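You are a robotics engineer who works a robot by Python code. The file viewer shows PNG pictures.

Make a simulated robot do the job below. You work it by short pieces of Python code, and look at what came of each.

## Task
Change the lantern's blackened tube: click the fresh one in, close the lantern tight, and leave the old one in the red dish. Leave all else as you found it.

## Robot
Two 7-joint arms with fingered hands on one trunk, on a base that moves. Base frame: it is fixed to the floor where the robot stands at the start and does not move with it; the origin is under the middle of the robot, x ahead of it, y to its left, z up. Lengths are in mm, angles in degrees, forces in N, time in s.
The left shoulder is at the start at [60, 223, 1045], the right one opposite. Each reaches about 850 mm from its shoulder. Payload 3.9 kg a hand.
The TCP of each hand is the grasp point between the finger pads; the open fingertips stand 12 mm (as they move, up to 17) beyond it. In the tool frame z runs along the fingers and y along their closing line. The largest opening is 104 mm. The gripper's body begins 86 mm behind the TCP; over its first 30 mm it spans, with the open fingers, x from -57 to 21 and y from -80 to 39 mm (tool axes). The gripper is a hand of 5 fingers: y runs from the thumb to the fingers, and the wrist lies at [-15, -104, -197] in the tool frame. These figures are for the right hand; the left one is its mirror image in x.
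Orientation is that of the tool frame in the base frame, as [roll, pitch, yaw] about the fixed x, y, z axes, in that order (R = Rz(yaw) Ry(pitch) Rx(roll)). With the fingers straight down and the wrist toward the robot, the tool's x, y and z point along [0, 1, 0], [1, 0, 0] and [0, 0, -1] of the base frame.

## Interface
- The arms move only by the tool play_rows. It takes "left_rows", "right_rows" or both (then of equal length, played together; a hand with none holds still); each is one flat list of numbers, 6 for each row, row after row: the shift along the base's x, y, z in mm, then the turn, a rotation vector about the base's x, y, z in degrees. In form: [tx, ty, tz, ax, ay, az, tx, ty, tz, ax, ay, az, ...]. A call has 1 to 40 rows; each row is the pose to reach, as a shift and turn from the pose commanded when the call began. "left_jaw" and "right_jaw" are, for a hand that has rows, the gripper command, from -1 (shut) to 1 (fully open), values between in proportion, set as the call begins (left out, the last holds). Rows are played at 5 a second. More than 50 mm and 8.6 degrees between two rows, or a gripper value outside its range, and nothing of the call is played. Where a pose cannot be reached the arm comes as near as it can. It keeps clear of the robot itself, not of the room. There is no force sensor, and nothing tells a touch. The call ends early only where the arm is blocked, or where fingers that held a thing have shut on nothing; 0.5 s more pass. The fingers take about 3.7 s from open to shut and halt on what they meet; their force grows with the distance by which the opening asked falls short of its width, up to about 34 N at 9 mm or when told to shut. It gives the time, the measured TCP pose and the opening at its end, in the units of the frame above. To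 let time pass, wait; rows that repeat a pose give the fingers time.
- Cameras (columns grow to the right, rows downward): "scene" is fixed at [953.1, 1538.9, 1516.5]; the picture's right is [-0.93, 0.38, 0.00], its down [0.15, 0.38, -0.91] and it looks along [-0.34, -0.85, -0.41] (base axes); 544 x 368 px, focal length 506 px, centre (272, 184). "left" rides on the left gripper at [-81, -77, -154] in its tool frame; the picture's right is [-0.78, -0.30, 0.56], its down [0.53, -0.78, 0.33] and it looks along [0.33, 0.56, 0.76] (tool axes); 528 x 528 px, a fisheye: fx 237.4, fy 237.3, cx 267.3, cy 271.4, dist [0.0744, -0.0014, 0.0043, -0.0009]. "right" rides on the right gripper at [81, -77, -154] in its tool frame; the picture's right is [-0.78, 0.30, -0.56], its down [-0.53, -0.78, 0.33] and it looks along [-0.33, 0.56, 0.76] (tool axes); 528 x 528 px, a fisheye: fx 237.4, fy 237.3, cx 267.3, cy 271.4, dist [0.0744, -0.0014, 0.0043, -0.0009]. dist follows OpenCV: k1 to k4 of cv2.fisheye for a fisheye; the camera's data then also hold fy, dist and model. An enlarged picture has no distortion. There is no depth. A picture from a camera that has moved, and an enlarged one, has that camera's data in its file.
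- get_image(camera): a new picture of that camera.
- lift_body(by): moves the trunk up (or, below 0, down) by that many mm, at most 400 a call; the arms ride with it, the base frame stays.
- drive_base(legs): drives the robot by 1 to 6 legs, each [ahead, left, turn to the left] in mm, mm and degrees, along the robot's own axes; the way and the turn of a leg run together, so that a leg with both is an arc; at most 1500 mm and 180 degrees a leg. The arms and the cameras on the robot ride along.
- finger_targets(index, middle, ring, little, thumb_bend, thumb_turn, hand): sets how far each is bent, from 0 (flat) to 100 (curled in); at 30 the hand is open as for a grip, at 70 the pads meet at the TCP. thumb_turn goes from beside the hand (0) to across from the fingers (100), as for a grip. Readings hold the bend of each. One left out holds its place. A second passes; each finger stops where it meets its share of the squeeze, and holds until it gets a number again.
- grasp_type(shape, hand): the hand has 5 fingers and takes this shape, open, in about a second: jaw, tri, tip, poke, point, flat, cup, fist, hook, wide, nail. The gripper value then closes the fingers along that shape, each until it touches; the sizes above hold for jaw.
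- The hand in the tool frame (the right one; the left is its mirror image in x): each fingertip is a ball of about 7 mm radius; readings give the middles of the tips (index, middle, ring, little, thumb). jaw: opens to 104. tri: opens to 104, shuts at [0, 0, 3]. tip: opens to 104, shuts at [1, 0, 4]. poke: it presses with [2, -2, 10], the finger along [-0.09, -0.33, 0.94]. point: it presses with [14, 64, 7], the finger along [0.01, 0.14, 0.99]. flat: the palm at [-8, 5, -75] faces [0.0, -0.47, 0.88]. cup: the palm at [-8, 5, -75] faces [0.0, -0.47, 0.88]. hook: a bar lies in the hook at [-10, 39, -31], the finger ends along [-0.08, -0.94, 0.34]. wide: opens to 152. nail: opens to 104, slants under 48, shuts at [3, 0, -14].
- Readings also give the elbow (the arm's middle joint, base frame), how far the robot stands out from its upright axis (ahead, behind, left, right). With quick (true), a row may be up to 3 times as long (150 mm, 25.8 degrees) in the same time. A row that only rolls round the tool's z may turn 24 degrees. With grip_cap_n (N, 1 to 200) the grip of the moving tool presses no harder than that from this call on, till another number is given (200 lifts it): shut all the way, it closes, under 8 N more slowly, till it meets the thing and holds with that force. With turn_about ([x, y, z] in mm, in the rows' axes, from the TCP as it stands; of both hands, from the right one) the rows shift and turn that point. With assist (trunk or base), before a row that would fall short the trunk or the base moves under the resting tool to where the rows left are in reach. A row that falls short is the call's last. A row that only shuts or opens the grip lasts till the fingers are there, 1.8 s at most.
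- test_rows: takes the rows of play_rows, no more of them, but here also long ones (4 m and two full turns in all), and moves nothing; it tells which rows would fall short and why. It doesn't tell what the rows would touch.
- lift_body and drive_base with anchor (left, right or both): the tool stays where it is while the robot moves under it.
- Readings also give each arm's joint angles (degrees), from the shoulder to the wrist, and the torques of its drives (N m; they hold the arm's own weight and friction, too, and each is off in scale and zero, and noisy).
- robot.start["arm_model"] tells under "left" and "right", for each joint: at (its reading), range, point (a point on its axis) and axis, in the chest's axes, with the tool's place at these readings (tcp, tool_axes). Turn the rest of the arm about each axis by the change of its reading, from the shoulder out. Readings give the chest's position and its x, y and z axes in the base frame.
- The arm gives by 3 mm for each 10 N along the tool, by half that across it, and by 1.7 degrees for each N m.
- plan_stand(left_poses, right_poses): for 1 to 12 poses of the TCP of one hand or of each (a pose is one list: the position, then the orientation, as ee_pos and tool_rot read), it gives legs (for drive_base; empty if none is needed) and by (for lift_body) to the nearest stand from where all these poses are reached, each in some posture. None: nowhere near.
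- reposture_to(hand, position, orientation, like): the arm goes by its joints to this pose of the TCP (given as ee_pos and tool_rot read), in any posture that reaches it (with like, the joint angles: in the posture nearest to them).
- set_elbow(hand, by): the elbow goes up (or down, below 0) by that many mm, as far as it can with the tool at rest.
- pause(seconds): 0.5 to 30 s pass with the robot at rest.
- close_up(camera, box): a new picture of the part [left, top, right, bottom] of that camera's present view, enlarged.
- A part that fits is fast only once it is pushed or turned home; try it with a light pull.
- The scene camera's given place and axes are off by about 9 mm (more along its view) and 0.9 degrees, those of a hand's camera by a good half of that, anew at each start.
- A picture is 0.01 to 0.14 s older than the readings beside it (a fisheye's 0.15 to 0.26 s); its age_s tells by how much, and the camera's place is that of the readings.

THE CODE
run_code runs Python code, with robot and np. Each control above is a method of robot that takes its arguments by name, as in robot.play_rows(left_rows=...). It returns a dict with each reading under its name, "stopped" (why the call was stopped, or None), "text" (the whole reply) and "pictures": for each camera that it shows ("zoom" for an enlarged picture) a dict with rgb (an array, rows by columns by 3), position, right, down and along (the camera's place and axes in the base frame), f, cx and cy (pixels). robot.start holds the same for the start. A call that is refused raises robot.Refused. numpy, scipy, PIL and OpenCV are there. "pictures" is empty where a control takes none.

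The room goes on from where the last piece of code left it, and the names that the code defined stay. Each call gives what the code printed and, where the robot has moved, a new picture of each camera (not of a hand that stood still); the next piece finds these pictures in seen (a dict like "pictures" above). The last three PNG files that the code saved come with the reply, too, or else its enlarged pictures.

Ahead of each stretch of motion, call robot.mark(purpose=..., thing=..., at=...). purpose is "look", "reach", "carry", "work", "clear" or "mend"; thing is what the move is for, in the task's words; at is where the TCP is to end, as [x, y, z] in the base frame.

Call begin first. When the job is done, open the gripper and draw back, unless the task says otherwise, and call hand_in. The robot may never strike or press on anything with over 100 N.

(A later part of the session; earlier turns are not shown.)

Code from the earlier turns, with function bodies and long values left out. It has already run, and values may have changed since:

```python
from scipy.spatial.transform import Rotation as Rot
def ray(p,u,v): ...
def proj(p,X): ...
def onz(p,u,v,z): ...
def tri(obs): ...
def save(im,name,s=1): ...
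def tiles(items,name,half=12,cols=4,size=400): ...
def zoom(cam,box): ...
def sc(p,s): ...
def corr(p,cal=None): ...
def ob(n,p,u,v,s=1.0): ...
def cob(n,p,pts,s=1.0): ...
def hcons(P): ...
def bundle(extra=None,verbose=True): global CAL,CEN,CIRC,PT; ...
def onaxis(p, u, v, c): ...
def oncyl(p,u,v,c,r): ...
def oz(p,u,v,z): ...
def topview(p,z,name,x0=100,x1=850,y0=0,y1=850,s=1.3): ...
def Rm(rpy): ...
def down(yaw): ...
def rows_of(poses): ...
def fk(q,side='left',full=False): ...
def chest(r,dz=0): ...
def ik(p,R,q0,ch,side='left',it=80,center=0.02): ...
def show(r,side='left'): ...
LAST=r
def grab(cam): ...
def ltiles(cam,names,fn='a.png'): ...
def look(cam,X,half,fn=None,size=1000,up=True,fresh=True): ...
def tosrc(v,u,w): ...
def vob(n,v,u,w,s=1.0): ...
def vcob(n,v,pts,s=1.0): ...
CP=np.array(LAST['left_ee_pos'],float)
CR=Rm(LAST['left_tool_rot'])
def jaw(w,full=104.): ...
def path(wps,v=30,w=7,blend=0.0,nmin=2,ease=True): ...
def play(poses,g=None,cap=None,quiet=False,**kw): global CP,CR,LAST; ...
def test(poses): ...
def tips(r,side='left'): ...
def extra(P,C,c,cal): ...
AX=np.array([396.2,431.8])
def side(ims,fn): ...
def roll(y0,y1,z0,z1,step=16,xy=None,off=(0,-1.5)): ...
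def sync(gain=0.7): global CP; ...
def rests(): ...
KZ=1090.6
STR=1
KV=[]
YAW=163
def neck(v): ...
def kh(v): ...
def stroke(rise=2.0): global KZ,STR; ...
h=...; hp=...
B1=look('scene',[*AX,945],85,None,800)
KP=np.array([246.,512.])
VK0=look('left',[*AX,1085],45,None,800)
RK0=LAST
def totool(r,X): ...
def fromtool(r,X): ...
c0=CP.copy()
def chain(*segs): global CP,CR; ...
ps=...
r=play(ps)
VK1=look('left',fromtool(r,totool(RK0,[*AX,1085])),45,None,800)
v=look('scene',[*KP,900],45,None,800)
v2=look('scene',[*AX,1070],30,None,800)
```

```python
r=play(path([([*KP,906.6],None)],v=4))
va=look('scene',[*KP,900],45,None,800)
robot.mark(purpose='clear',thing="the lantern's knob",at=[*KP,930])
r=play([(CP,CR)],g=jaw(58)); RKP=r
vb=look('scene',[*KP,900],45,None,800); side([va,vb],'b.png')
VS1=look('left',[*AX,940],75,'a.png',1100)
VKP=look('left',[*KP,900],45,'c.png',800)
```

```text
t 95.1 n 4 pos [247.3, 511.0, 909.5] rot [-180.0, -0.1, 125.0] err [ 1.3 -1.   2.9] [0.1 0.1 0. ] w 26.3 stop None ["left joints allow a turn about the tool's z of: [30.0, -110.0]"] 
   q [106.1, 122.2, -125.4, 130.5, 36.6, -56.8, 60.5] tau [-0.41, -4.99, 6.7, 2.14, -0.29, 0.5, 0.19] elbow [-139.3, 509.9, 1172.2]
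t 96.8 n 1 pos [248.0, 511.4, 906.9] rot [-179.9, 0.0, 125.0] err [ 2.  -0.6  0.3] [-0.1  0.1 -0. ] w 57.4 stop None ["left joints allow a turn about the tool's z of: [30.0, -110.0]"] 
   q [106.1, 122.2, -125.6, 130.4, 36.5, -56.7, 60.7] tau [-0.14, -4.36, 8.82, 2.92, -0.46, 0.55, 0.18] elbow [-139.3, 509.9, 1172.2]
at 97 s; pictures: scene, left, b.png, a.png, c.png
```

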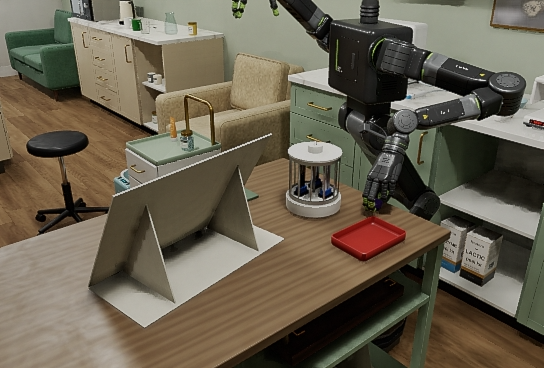

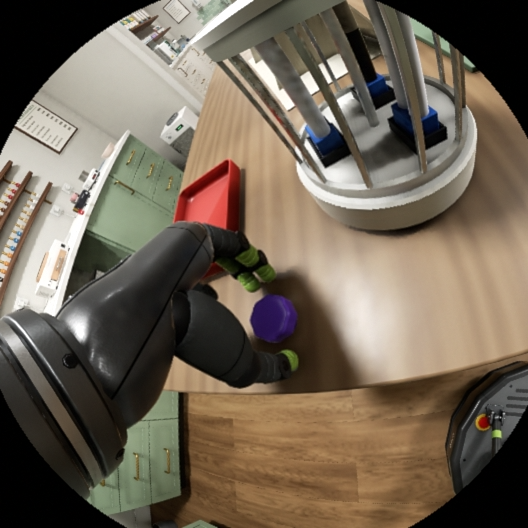

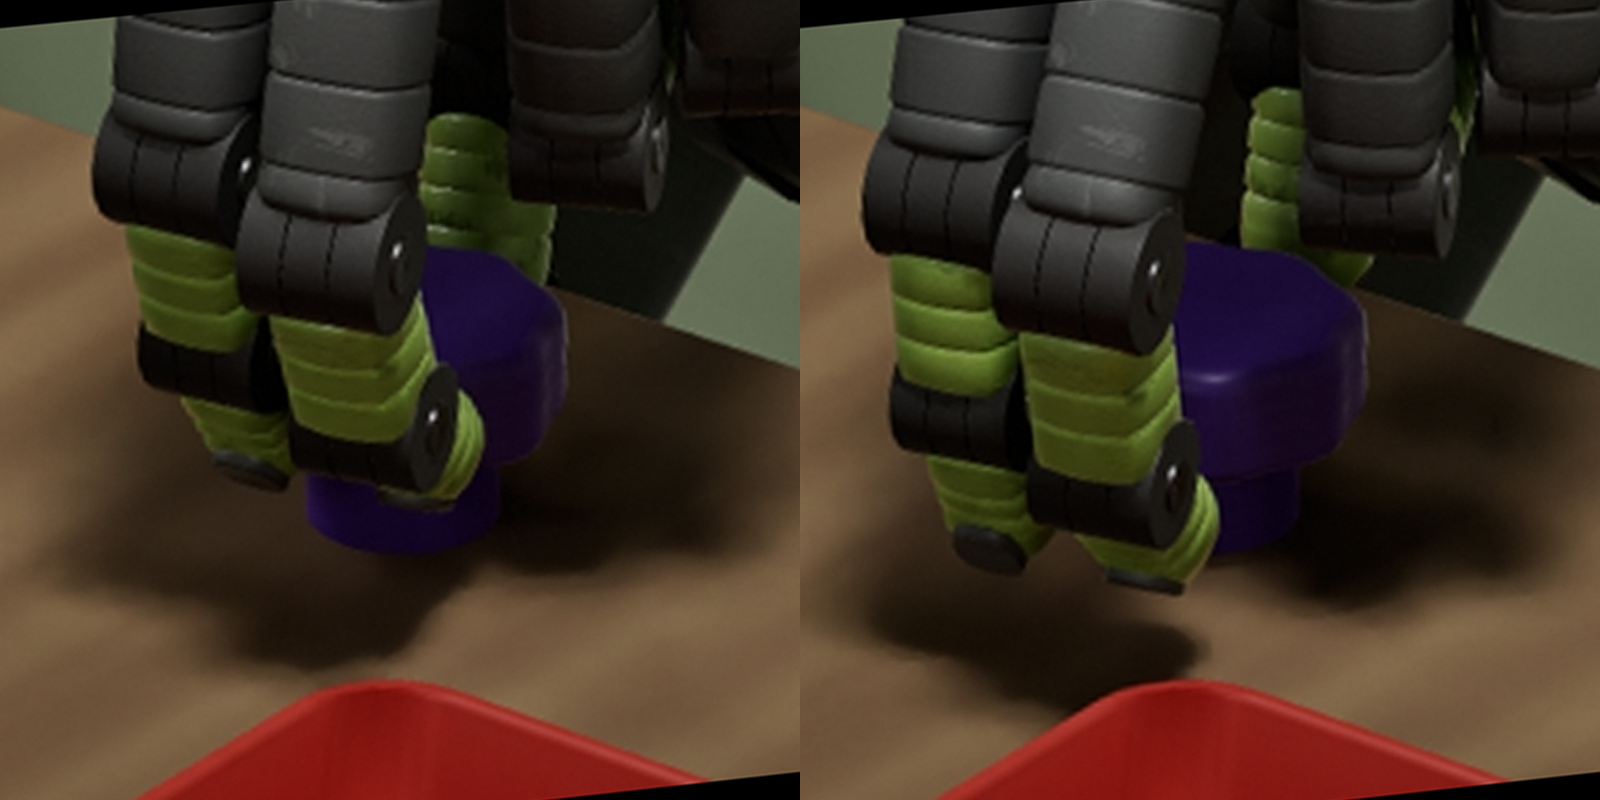

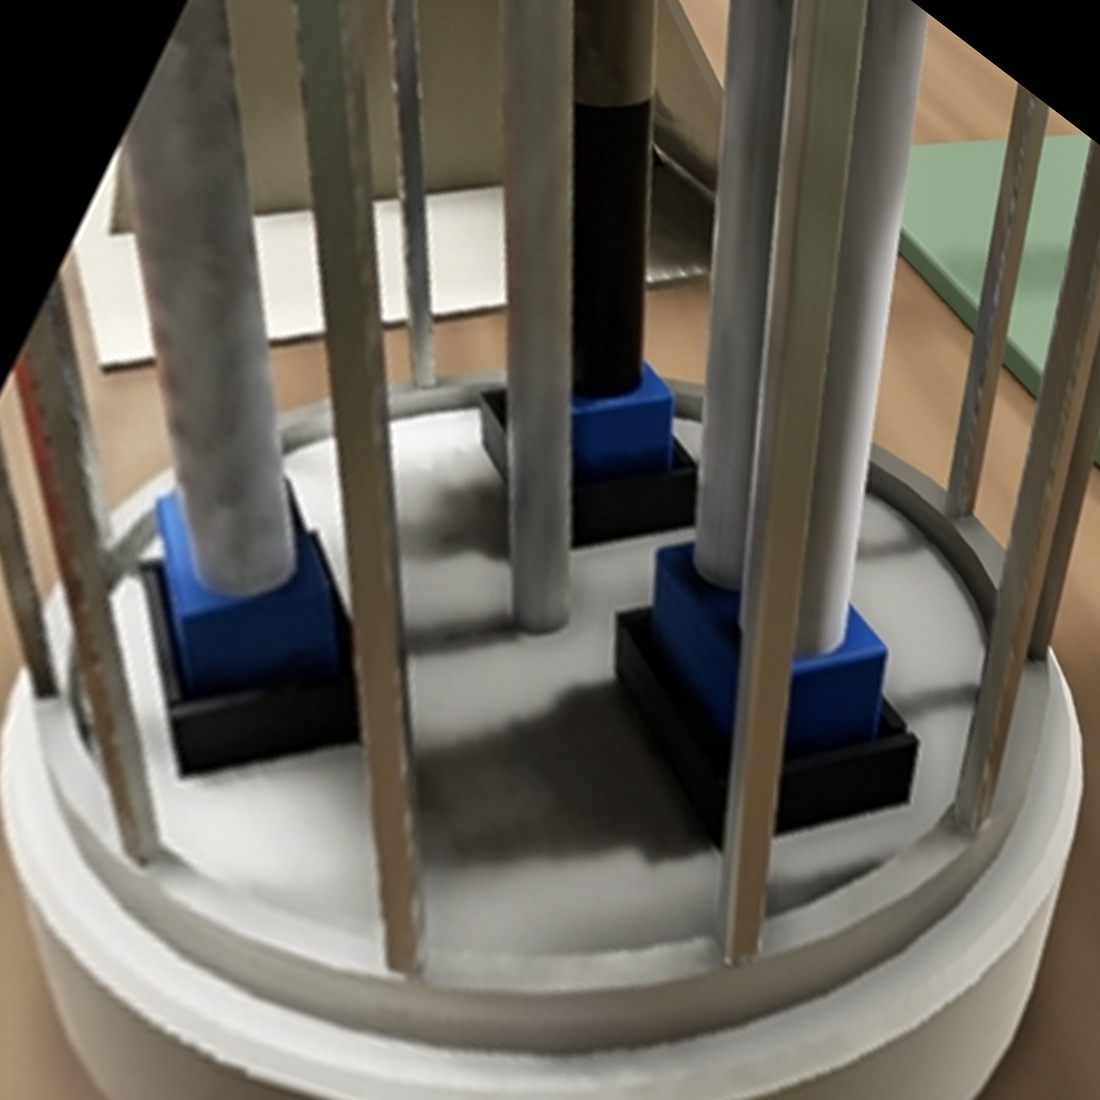

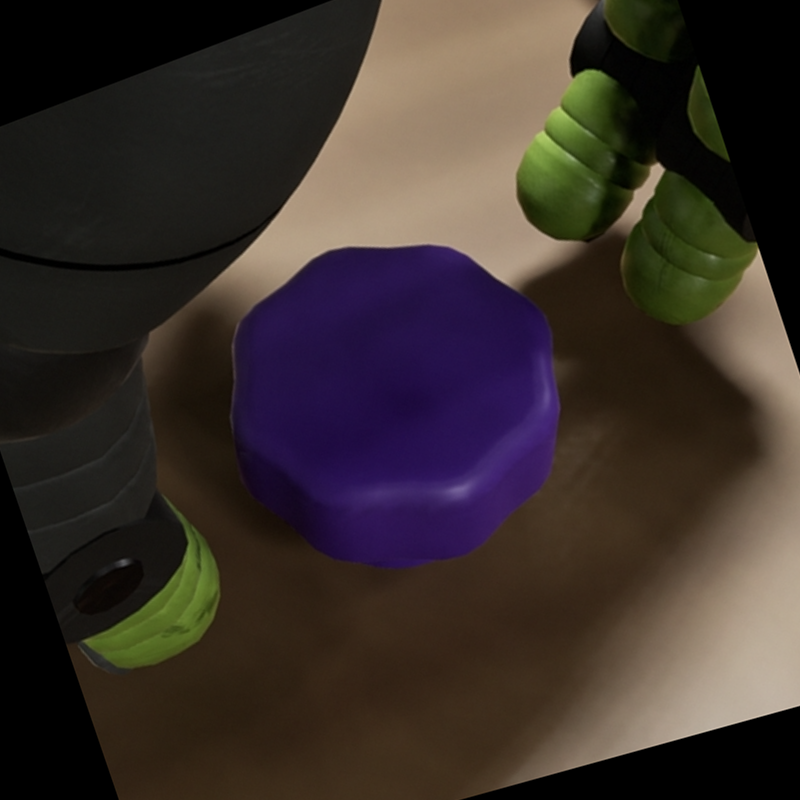

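```python
sync(0.4); TZ=886.0
ps=path([([*KP,1050],None),([300,483,1116],None),([*AX,1116],None),([*(AX+down(125).apply([0,1,0])[:2]),1064.3],None)],v=32,blend=.6)
test(ps)
robot.mark(purpose='reach',thing="the lantern's lid",at=[*AX,1064])
r=play(ps,g=jaw(60))
va=look('scene',[*AX,1065],45,None,800); vl=look('left',[*AX,1060],50,None,800); side([va,vl],'a.png')
```

```text
every row is in reach
t 100.8 n 14 pos [396.5, 432.1, 1063.1] rot [-179.9, -0.2, 125.1] err [-0.5 -0.3 -1.2] [0.1 0.2 0.1] w 59.3 stop None ["left joints allow a turn about the tool's z of: [220.0, -110.0]"] 
   q [97.7, 86.7, -89.5, 124.1, 59.2, -84.6, 72.4] tau [7.47, -1.42, 9.79, -0.01, -0.61, 0.33, 0.18] elbow [50.7, 547.3, 1227.8]
at 101 s; pictures: scene, left, a.png
```

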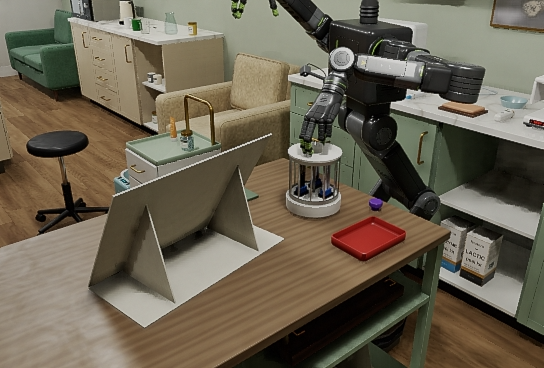

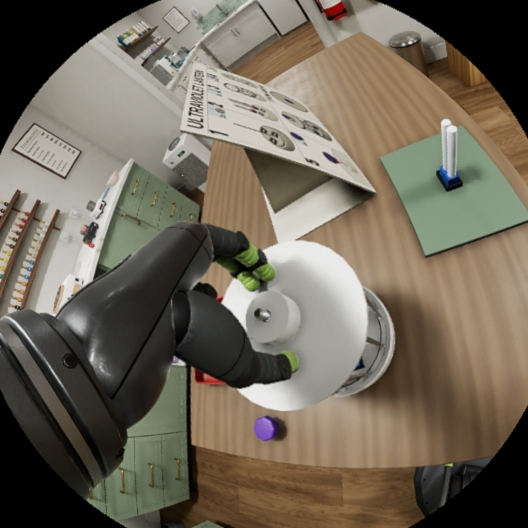

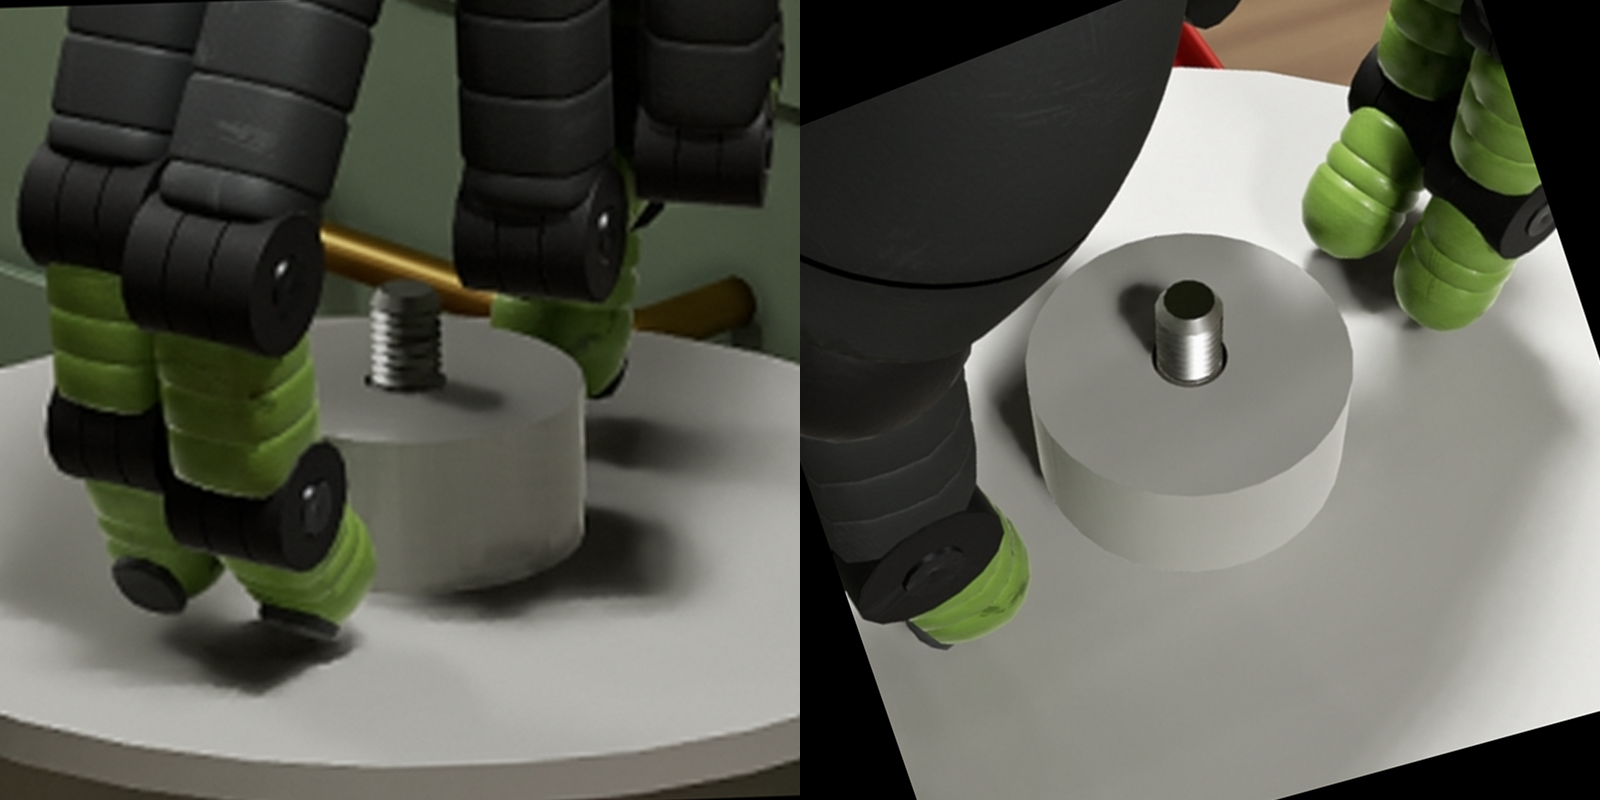

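```python
T7=ltiles('left',['m1','m3','m4','bbl','bf','btl','h1','ft1'],'c.png')
r=play([(CP,CR)],g=-1,cap=16); print(r['left_fingertips']); RL0=r; LIDPOSE=(CP.copy(),CR)
VL0=look('left',[*AX,1060],50,None,800)
LP=np.array([512.,706.])
robot.mark(purpose='carry',thing="the lantern's lid",at=[*LP,906])
r=play(path([(CP+[0,0,50],None)],v=9)); print(r['left_fingertips']); RL1=r
VL1=look('left',fromtool(r,totool(RL0,[*AX,1060])),50,None,800); side([VL0,VL1],'a.png')
VLs=look('scene',[*AX,1070],85,'b.png',1000)
```

```text
['m1', 'm3', 'm4', 'bbl', 'bf', 'btl', 'h1', 'ft1']
t 102.8 n 1 pos [396.7, 432.3, 1062.9] rot [-179.9, -0.2, 125.1] err [-0.3 -0.1 -1.4] [0.1 0.2 0.1] w 32.9 stop None ["left joints allow a turn about the tool's z of: [220.0, -110.0]"] 
   q [97.6, 86.7, -89.5, 124.0, 59.2, -84.6, 72.4] tau [8.12, -2.17, 9.9, -0.33, -0.54, 0.23, 0.13] elbow [50.7, 547.3, 1227.8]
[[-9.3, 20.8, 4.3], [8.0, 23.4, 4.4], [24.9, -6.8, -59.9], [36.5, -7.1, -66.5], [0.7, -24.5, 3.1]]
t 104.7 n 8 pos [397.3, 432.0, 1113.9] rot [-180.0, -0.1, 125.0] err [ 0.3 -0.4 -0.4] [0.1 0.1 0. ] w 31.5 stop None ["left joints allow a turn about the tool's z of: [220.0, -120.0]"] 
   q [101.8, 84.9, -83.8, 122.0, 64.9, -91.7, 68.3] tau [8.78, -3.74, 10.06, -0.85, -0.55, 0.46, 0.12] elbow [61.4, 549.1, 1238.8]
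[[-9.3, 21.3, 4.3], [8.0, 23.4, 4.4], [25.3, -3.2, -65.5], [36.8, -4.9, -70.5], [0.7, -24.5, 3.1]]
at 105 s; pictures: scene, left, c.png, a.png, b.png
```

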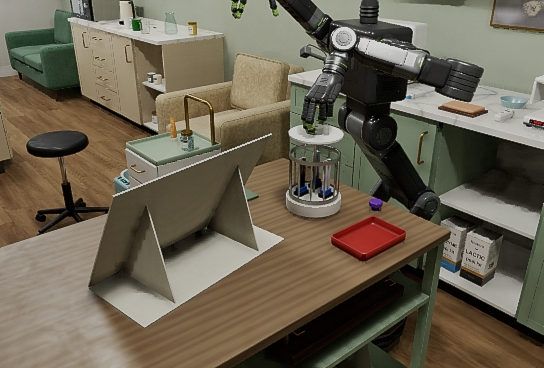

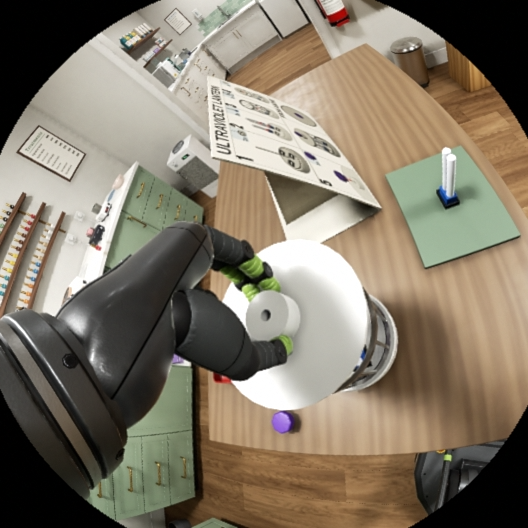

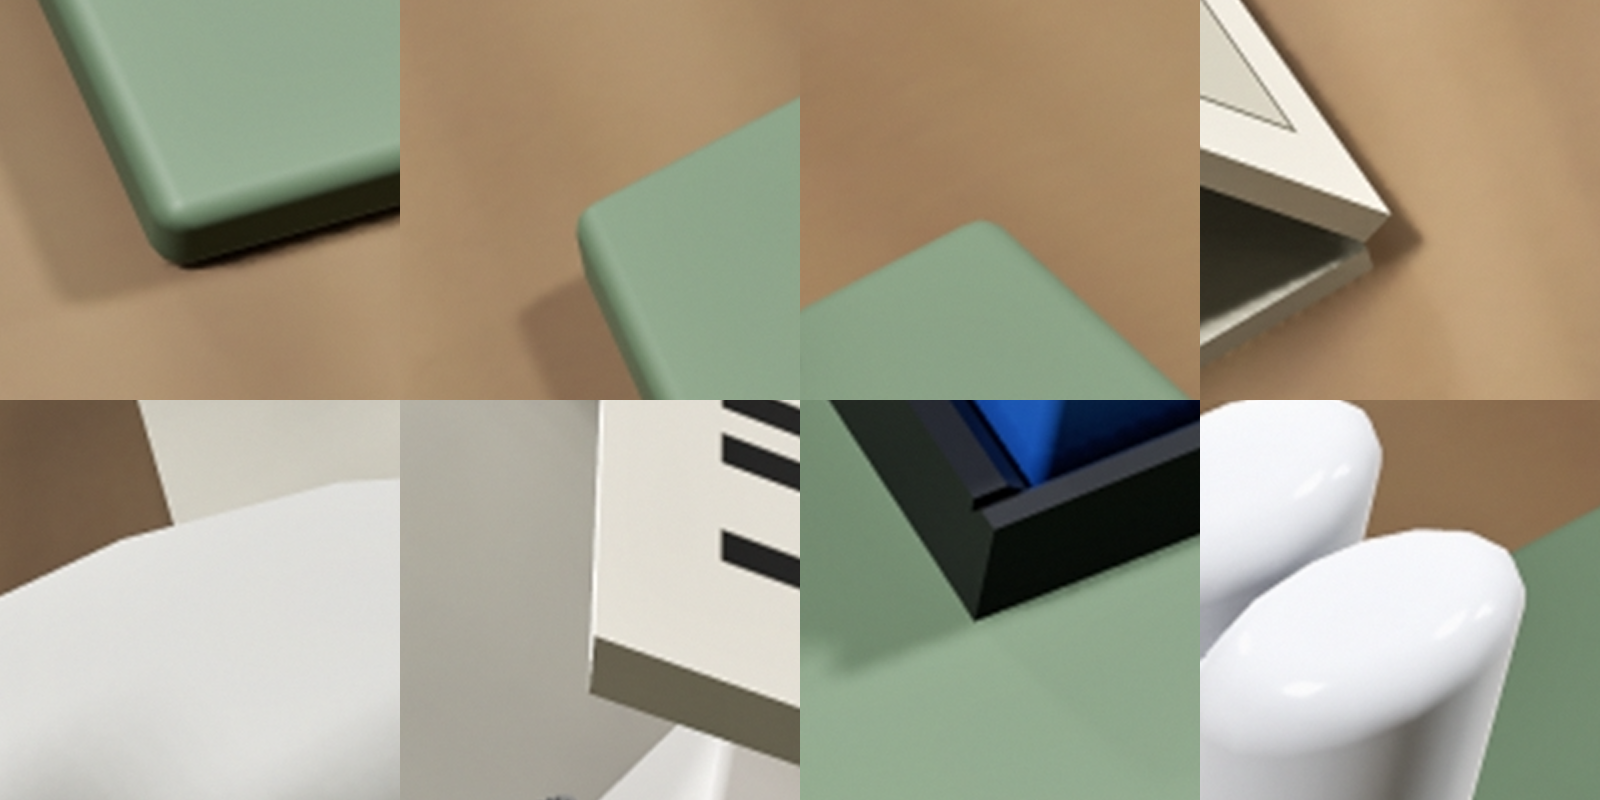

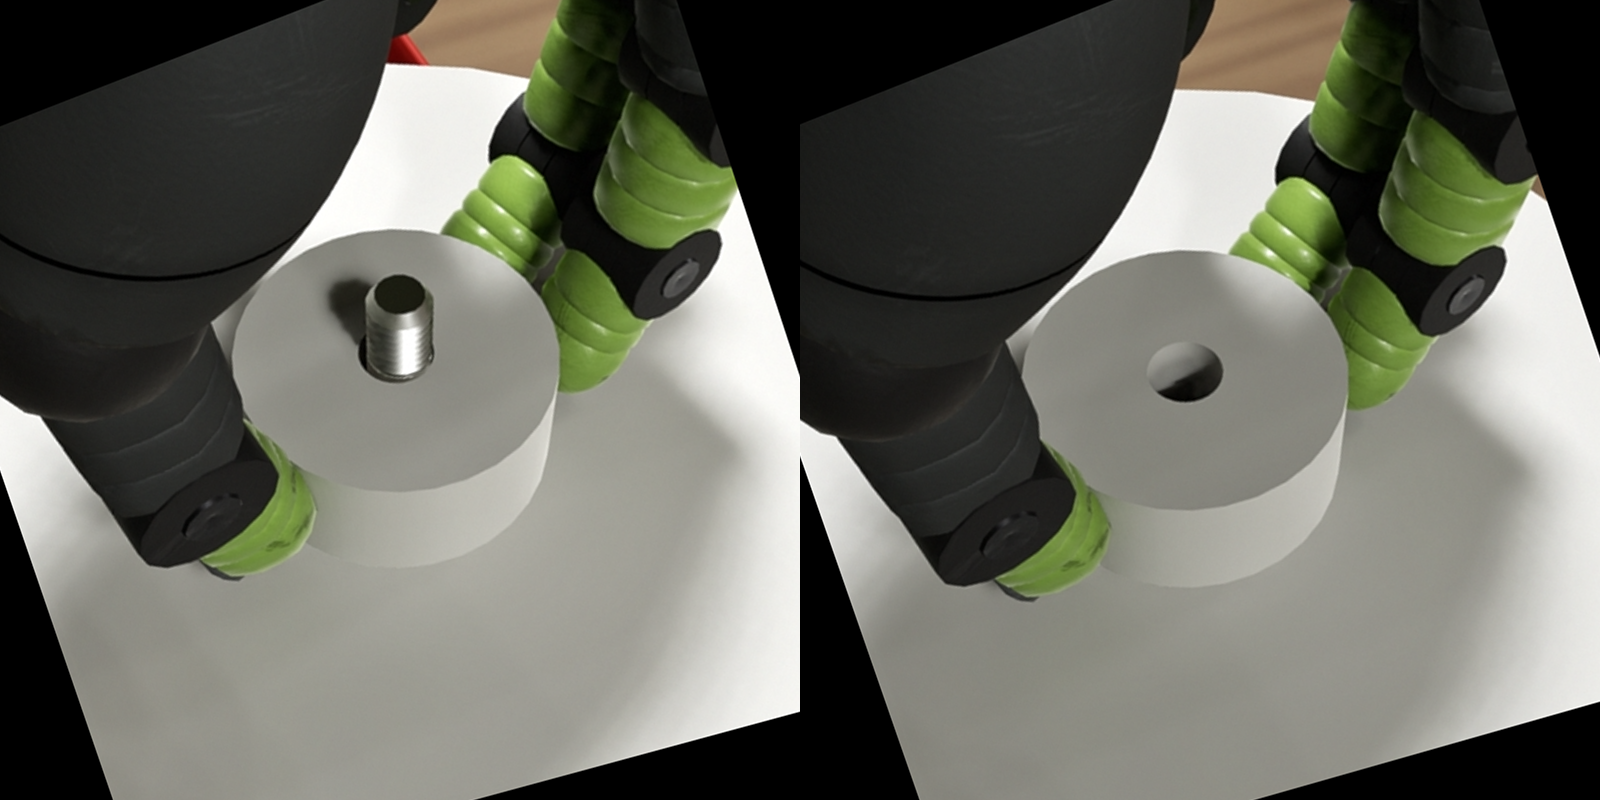

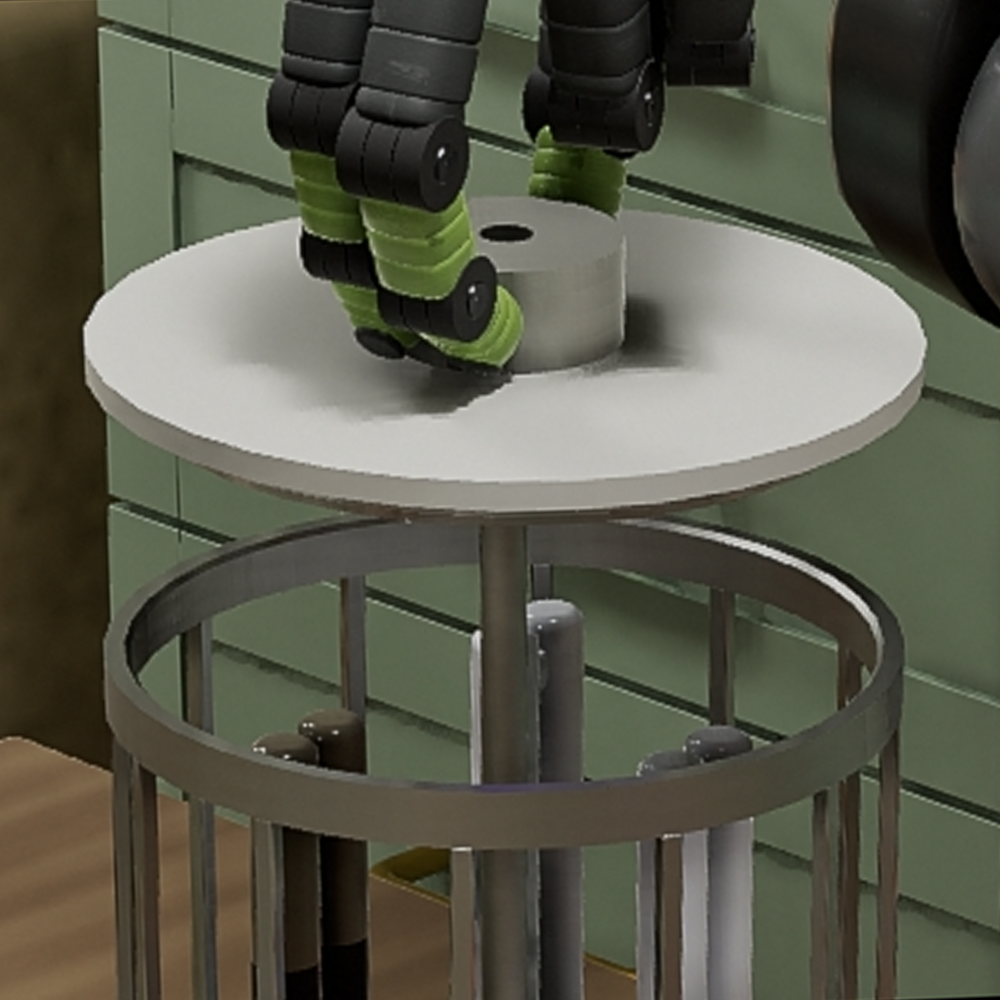

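```python
ps=path([([402,470,1120],None),([425,610,1112],down(120)),([*LP,1020],down(118)),([*LP,915],None)],v=32,blend=.8)
test(ps)
r=play(ps); print(r['left_fingertips'])
v=look('scene',[*LP,900],100,'b.png',1000)
```

```text
every row is in reach
t 109.1 n 16 pos [511.7, 706.7, 914.2] rot [-179.9, 0.1, 118.0] err [-0.3  0.7 -0.8] [-0.1  0.  -0. ] w 31.4 stop None ["left joints allow a turn about the tool's z of: [10.0, -60.0]"] 
   q [76.6, 65.8, -93.7, 39.3, 98.7, -38.1, 0.8] tau [13.8, 5.78, 6.86, -0.65, -0.09, 1.08, 0.17] elbow [160.5, 515.0, 1187.5]
[[-9.3, 21.3, 4.3], [8.4, 22.2, 4.4], [25.3, -3.2, -65.5], [36.8, -4.9, -70.5], [1.3, -25.0, 2.9]]
at 109 s; pictures: scene, left, b.png
```

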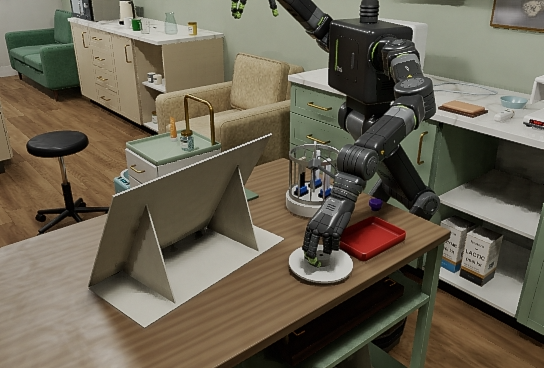

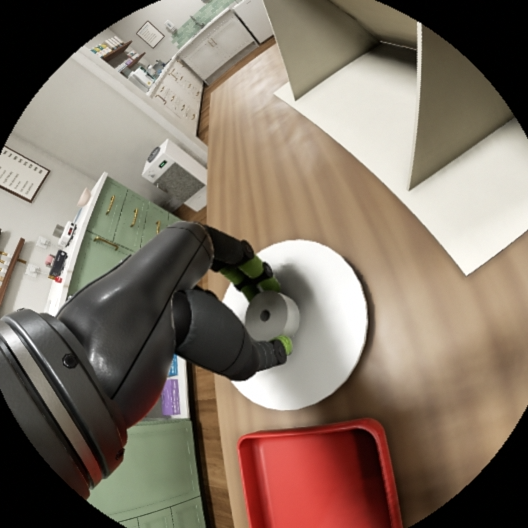

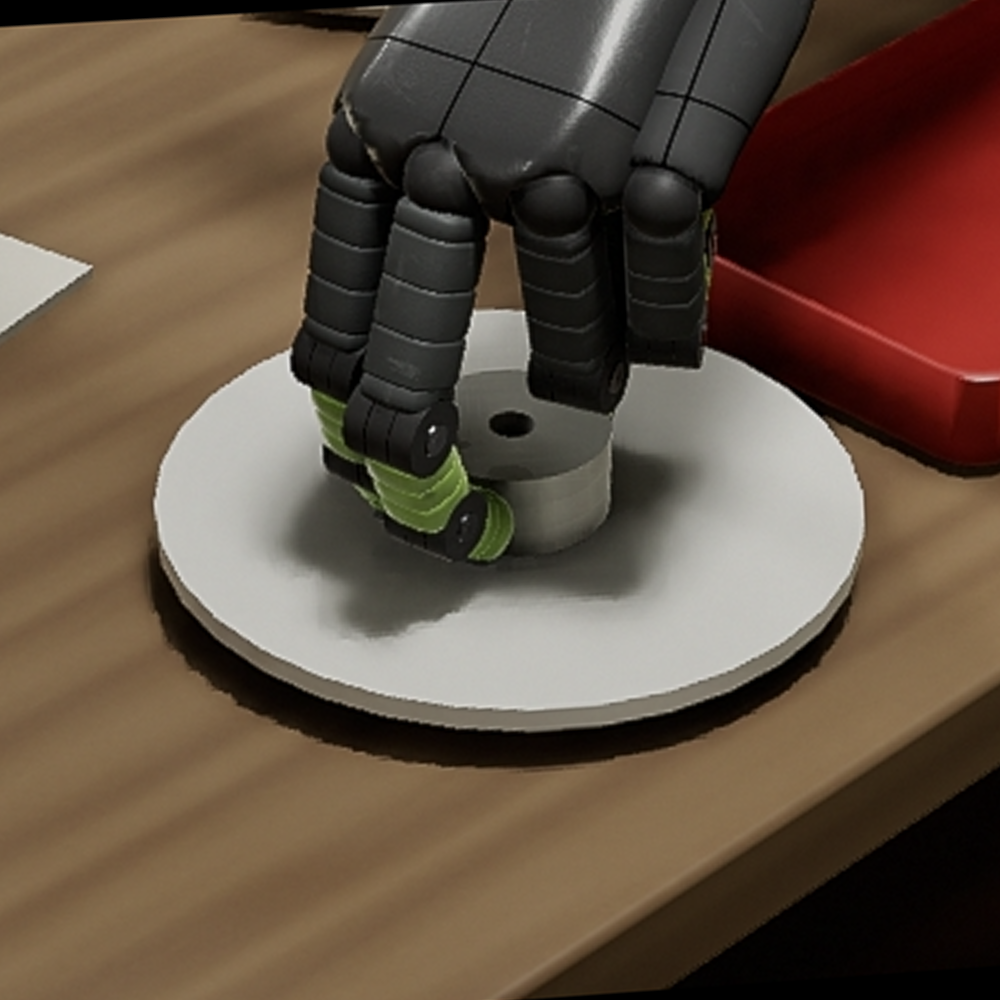

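```python
r=play(path([([*LP,909.5],None)],v=4))
va=look('scene',[*LP,900],85,None,800)
robot.mark(purpose='clear',thing="the lantern's lid",at=[*LP,950])
r=play([(CP,CR)],g=jaw(62)); RLP=r
vb=look('scene',[*LP,900],85,None,800); side([va,vb],'b.png')
VLP=look('left',[*LP,905],50,'a.png',800)
VC=look('right',[*AX,1030],80,'c.png',1000)
```

```text
t 109.8 n 2 pos [511.8, 707.1, 909.2] rot [-179.9, 0.1, 118.0] err [-0.2  1.1 -0.3] [-0.1  0.  -0. ] w 31.4 stop None ["left joints allow a turn about the tool's z of: [0.0, -60.0]"] 
   q [75.8, 65.4, -93.4, 38.5, 99.2, -37.7, 0.3] tau [13.26, 5.18, 6.44, -1.1, -0.09, 1.07, 0.21] elbow [162.4, 512.9, 1187.4]
t 111.6 n 1 pos [511.7, 706.7, 909.2] rot [-179.9, 0.1, 118.0] err [-0.3  0.7 -0.3] [-0.1  0.  -0. ] w 61.6 stop None ["left joints allow a turn about the tool's z of: [0.0, -60.0]"] 
   q [75.8, 65.4, -93.4, 38.6, 99.2, -37.7, 0.3] tau [13.0, 5.87, 6.56, -1.11, -0.07, 1.04, 0.18] elbow [161.9, 514.9, 1188.4]
at 112 s; pictures: scene, left, b.png, a.png, c.png
```

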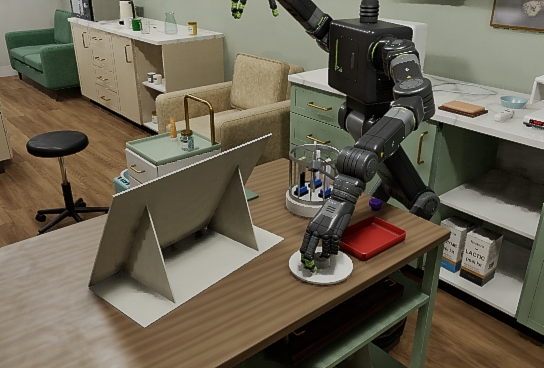

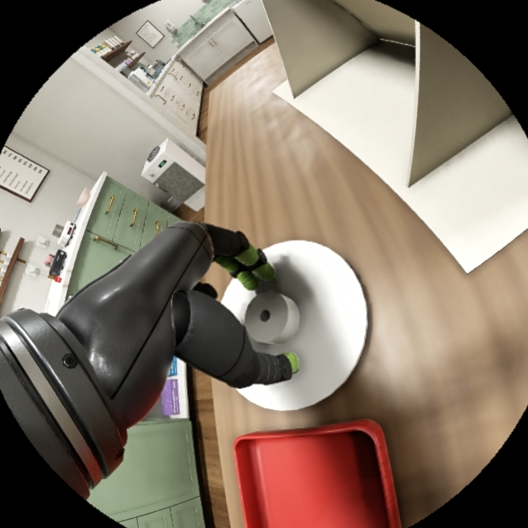

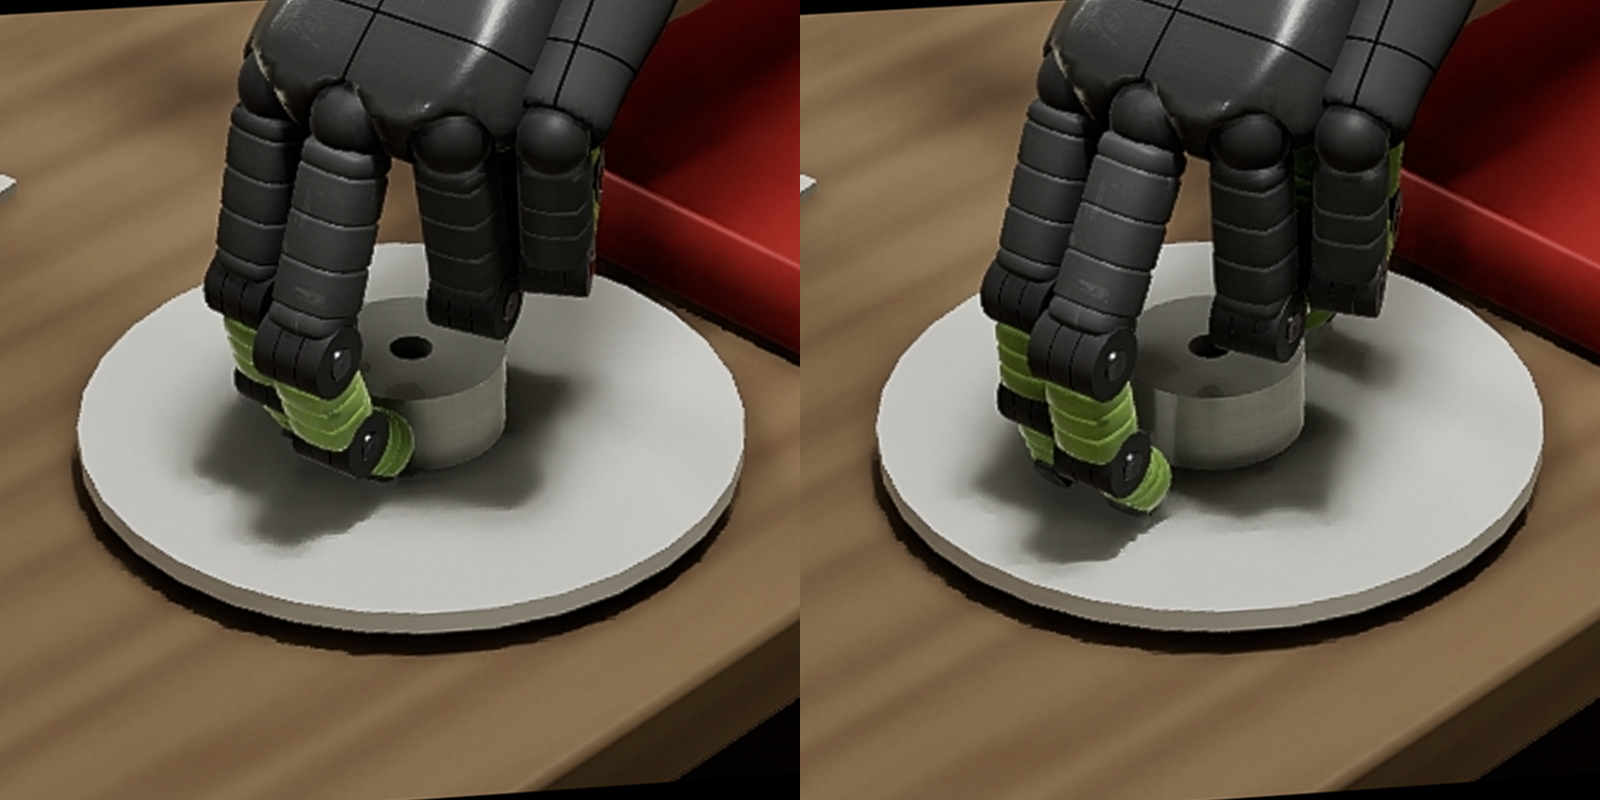

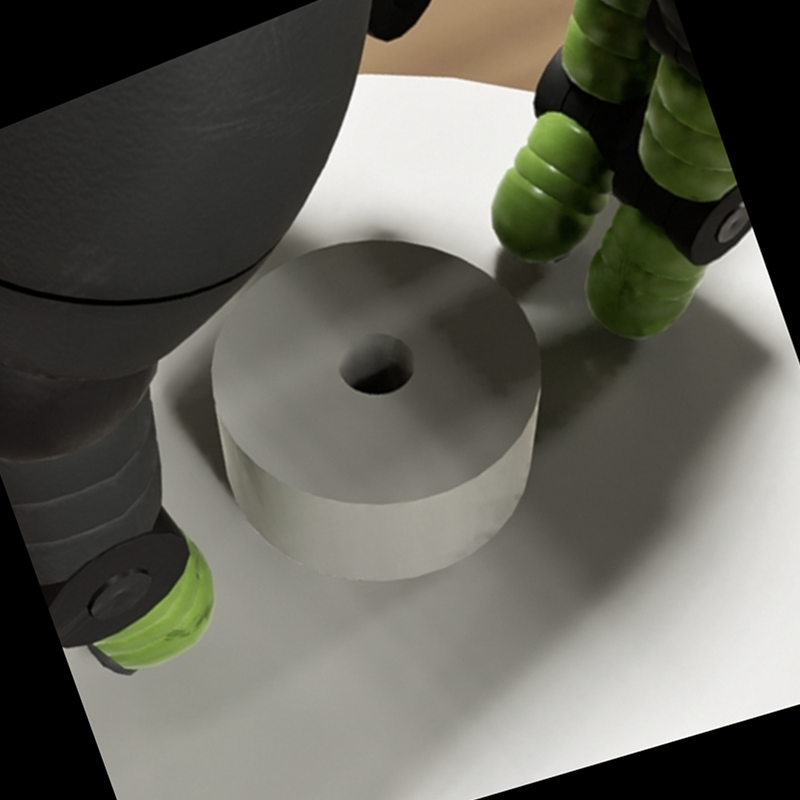

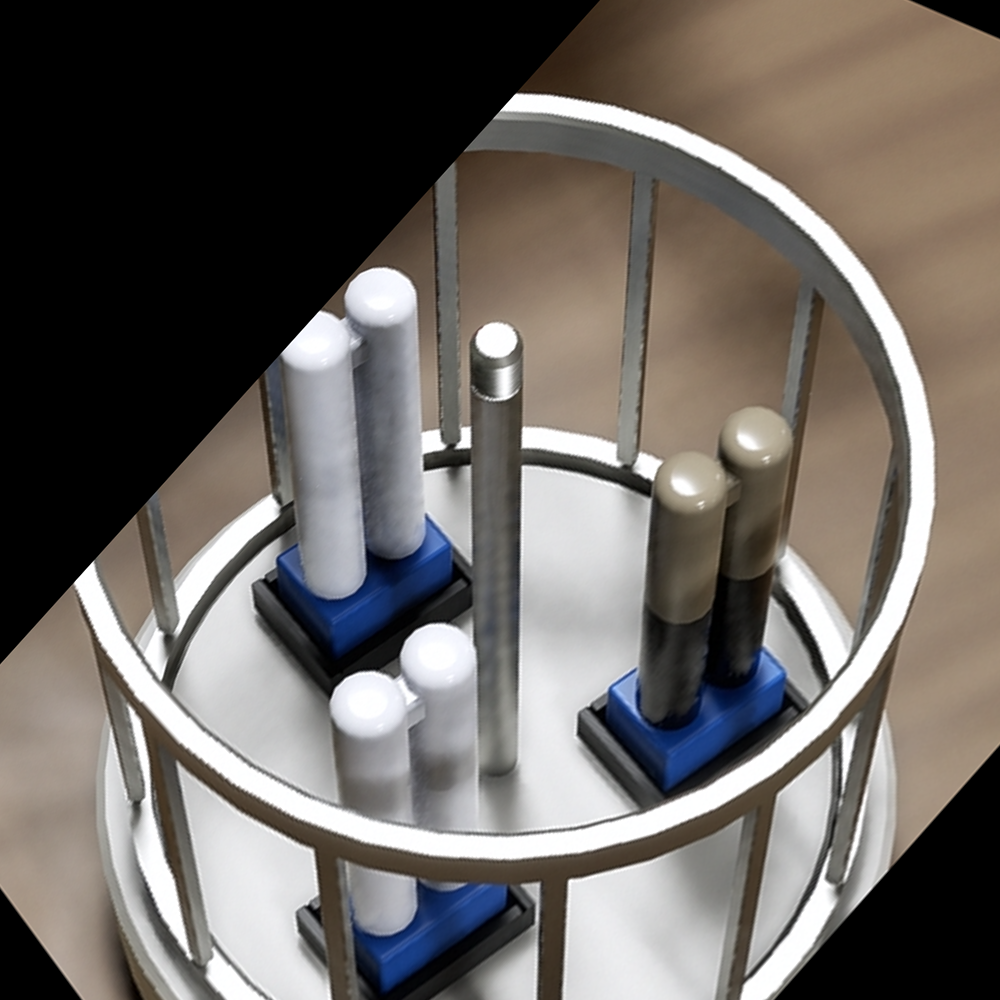

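```python
LIDDOWN=(CP.copy(),CR)
sync(0.4)
cg=AX-down(90).apply([5,0,0])[:2]
ps=path([([*LP,1010],None),([430,590,1112],down(108)),([*cg,1112],down(90)),([*cg,1100],None)],v=35,blend=.8)
test(ps)
robot.mark(purpose='reach',thing="the lantern's cage",at=[*cg,1032])
r=play(ps,g=1)
r=robot.grasp_type(shape='wide',hand='left'); LAST=r; show(r)
v=look('scene',[*AX,1100],110,'b.png',1000)
```

```text
every row is in reach
t 115.8 n 15 pos [397.0, 426.1, 1099.3] rot [179.8, 0.0, 89.9] err [ 0.8 -0.7 -0.7] [-0.  -0.2 -0.1] w 103.9 stop None ["left joints allow a turn about the tool's z of: [190.0, -150.0]"] 
   q [95.1, 92.6, -80.4, 118.3, 79.7, -69.1, 27.5] tau [6.66, -1.79, 9.95, -0.51, -0.3, 1.06, 0.13] elbow [16.3, 549.9, 1232.1]
t 116.7 stopped None
  ee_pos [397.0, 426.0, 1099.3]
  tool_rot [179.8, 0.0, 89.9]
  width 150.5
  bend [16.0, 17.0, 17.0, 14.0, 0.0, 100.0]
  fingertips [[-5.8, 81.0, -13.1], [11.6, 82.3, -12.3], [28.1, 78.6, -14.2], [46.7, 69.3, -28.2], [-0.7, -82.8, -14.6]]
  joint angles [95.1, 92.6, -80.4, 118.3, 79.8, -69.1, 27.5]
  joint torques [7.34, -1.4, 10.39, -0.36, -0.34, 1.11, 0.17]
  elbow [16.3, 549.9, 1232.1]
at 117 s; pictures: scene, left, b.png
```

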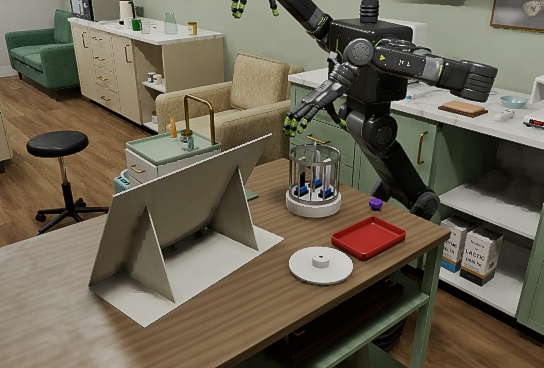

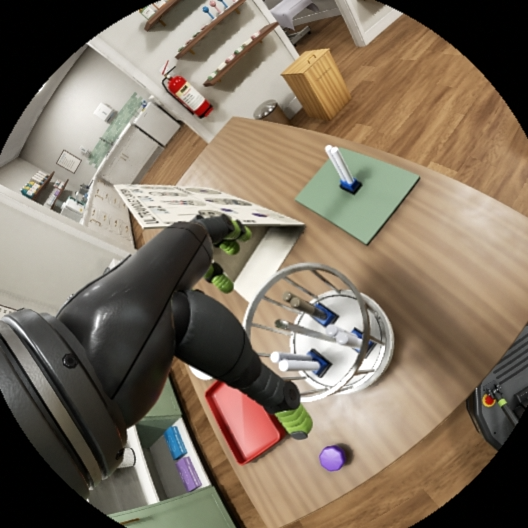

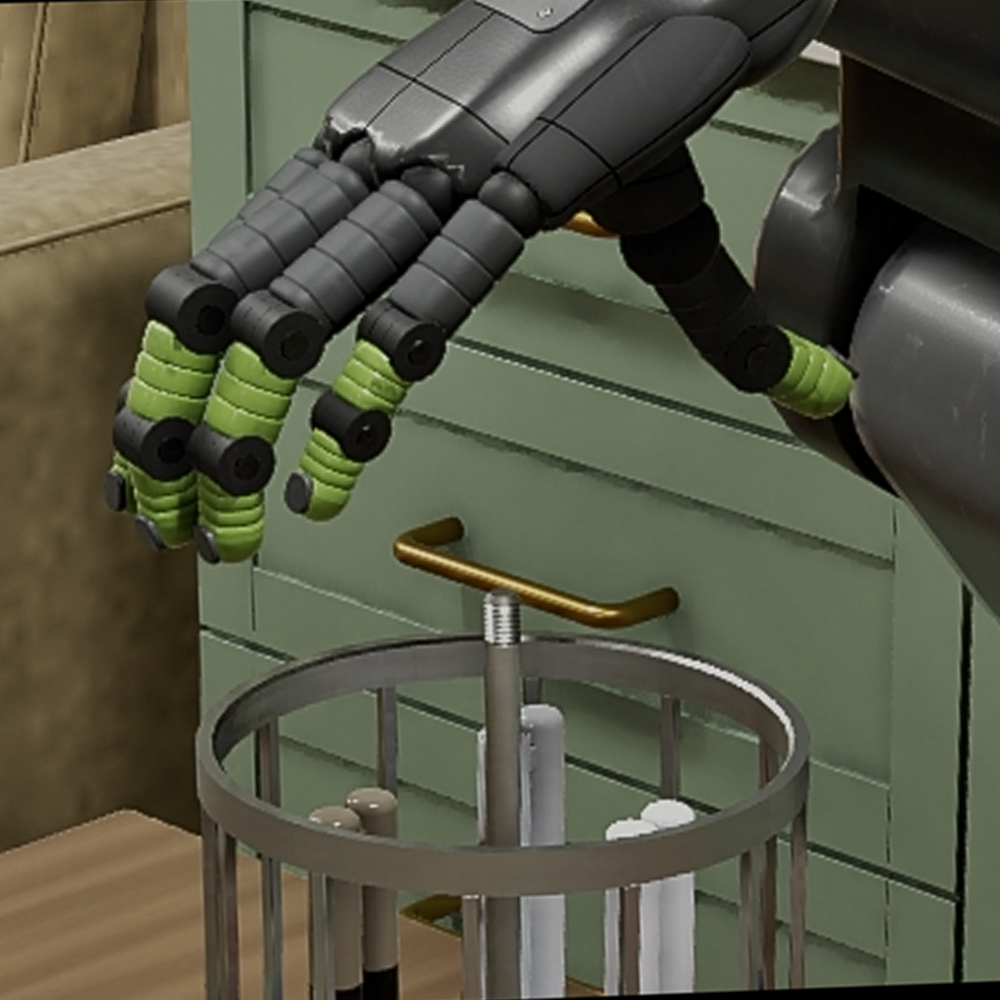

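```python
VT0=look('left',[*AX,985],85,'a.png',1100)
r=robot.grasp_type(shape='tri',hand='left'); LAST=r
sync(0.4)
RC=Rot.from_euler('y',-8,degrees=True)*down(90)
ringpt=np.array([AX[0]-66.0,AX[1],1039.2]); CG=ringpt-RC.apply([0,-0.3,3.5]); print(CG)
robot.mark(purpose='reach',thing="the lantern's cage",at=list(CG))
ps=path([([CG[0],CG[1],1099],RC),([CG[0],CG[1],1060],None)],v=8.5,blend=.8)
r=play(ps,g=jaw(18)); print(r['left_fingertips'])
r=play(path([(CG,None)],v=8)); print(r['left_fingertips'])
va=look('scene',ringpt,50,None,800); vl=look('left',ringpt,45,None,800); side([va,vl],'b.png')
```

```text
[ 330.   431.8 1042.7]
t 121.0 n 15 pos [328.2, 432.2, 1060.7] rot [172.1, -0.1, 90.1] err [-1.8  0.4  0.7] [0.1 0.1 0.1] w 16.7 stop None ["left joints allow a turn about the tool's z of: [200.0, -130.0]"] 
   q [93.2, 111.8, -88.4, 133.1, 72.8, -52.5, 27.4] tau [1.94, -0.32, 8.88, 0.45, -0.34, 1.23, 0.2] elbow [-90.5, 536.2, 1220.3]
[[-9.2, 15.6, 3.8], [8.9, 16.2, 4.7], [25.2, -6.2, -55.8], [35.6, -8.2, -62.3], [0.7, -16.4, 2.9]]
t 122.1 n 4 pos [327.8, 431.7, 1043.1] rot [172.1, -0.1, 90.1] err [-2.2 -0.1  0.4] [0.1 0.1 0.1] w 16.7 stop None ["left joints allow a turn about the tool's z of: [210.0, -120.0]"] 
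   q [91.8, 112.0, -91.2, 133.2, 69.6, -49.3, 28.7] tau [2.0, -0.49, 9.15, 0.77, -0.32, 1.11, 0.2] elbow [-88.5, 533.1, 1224.8]
[[-9.2, 15.6, 3.8], [8.9, 16.2, 4.7], [25.2, -6.2, -55.8], [35.6, -8.2, -62.3], [0.7, -16.4, 2.9]]
at 122 s; pictures: scene, left, a.png, b.png
```

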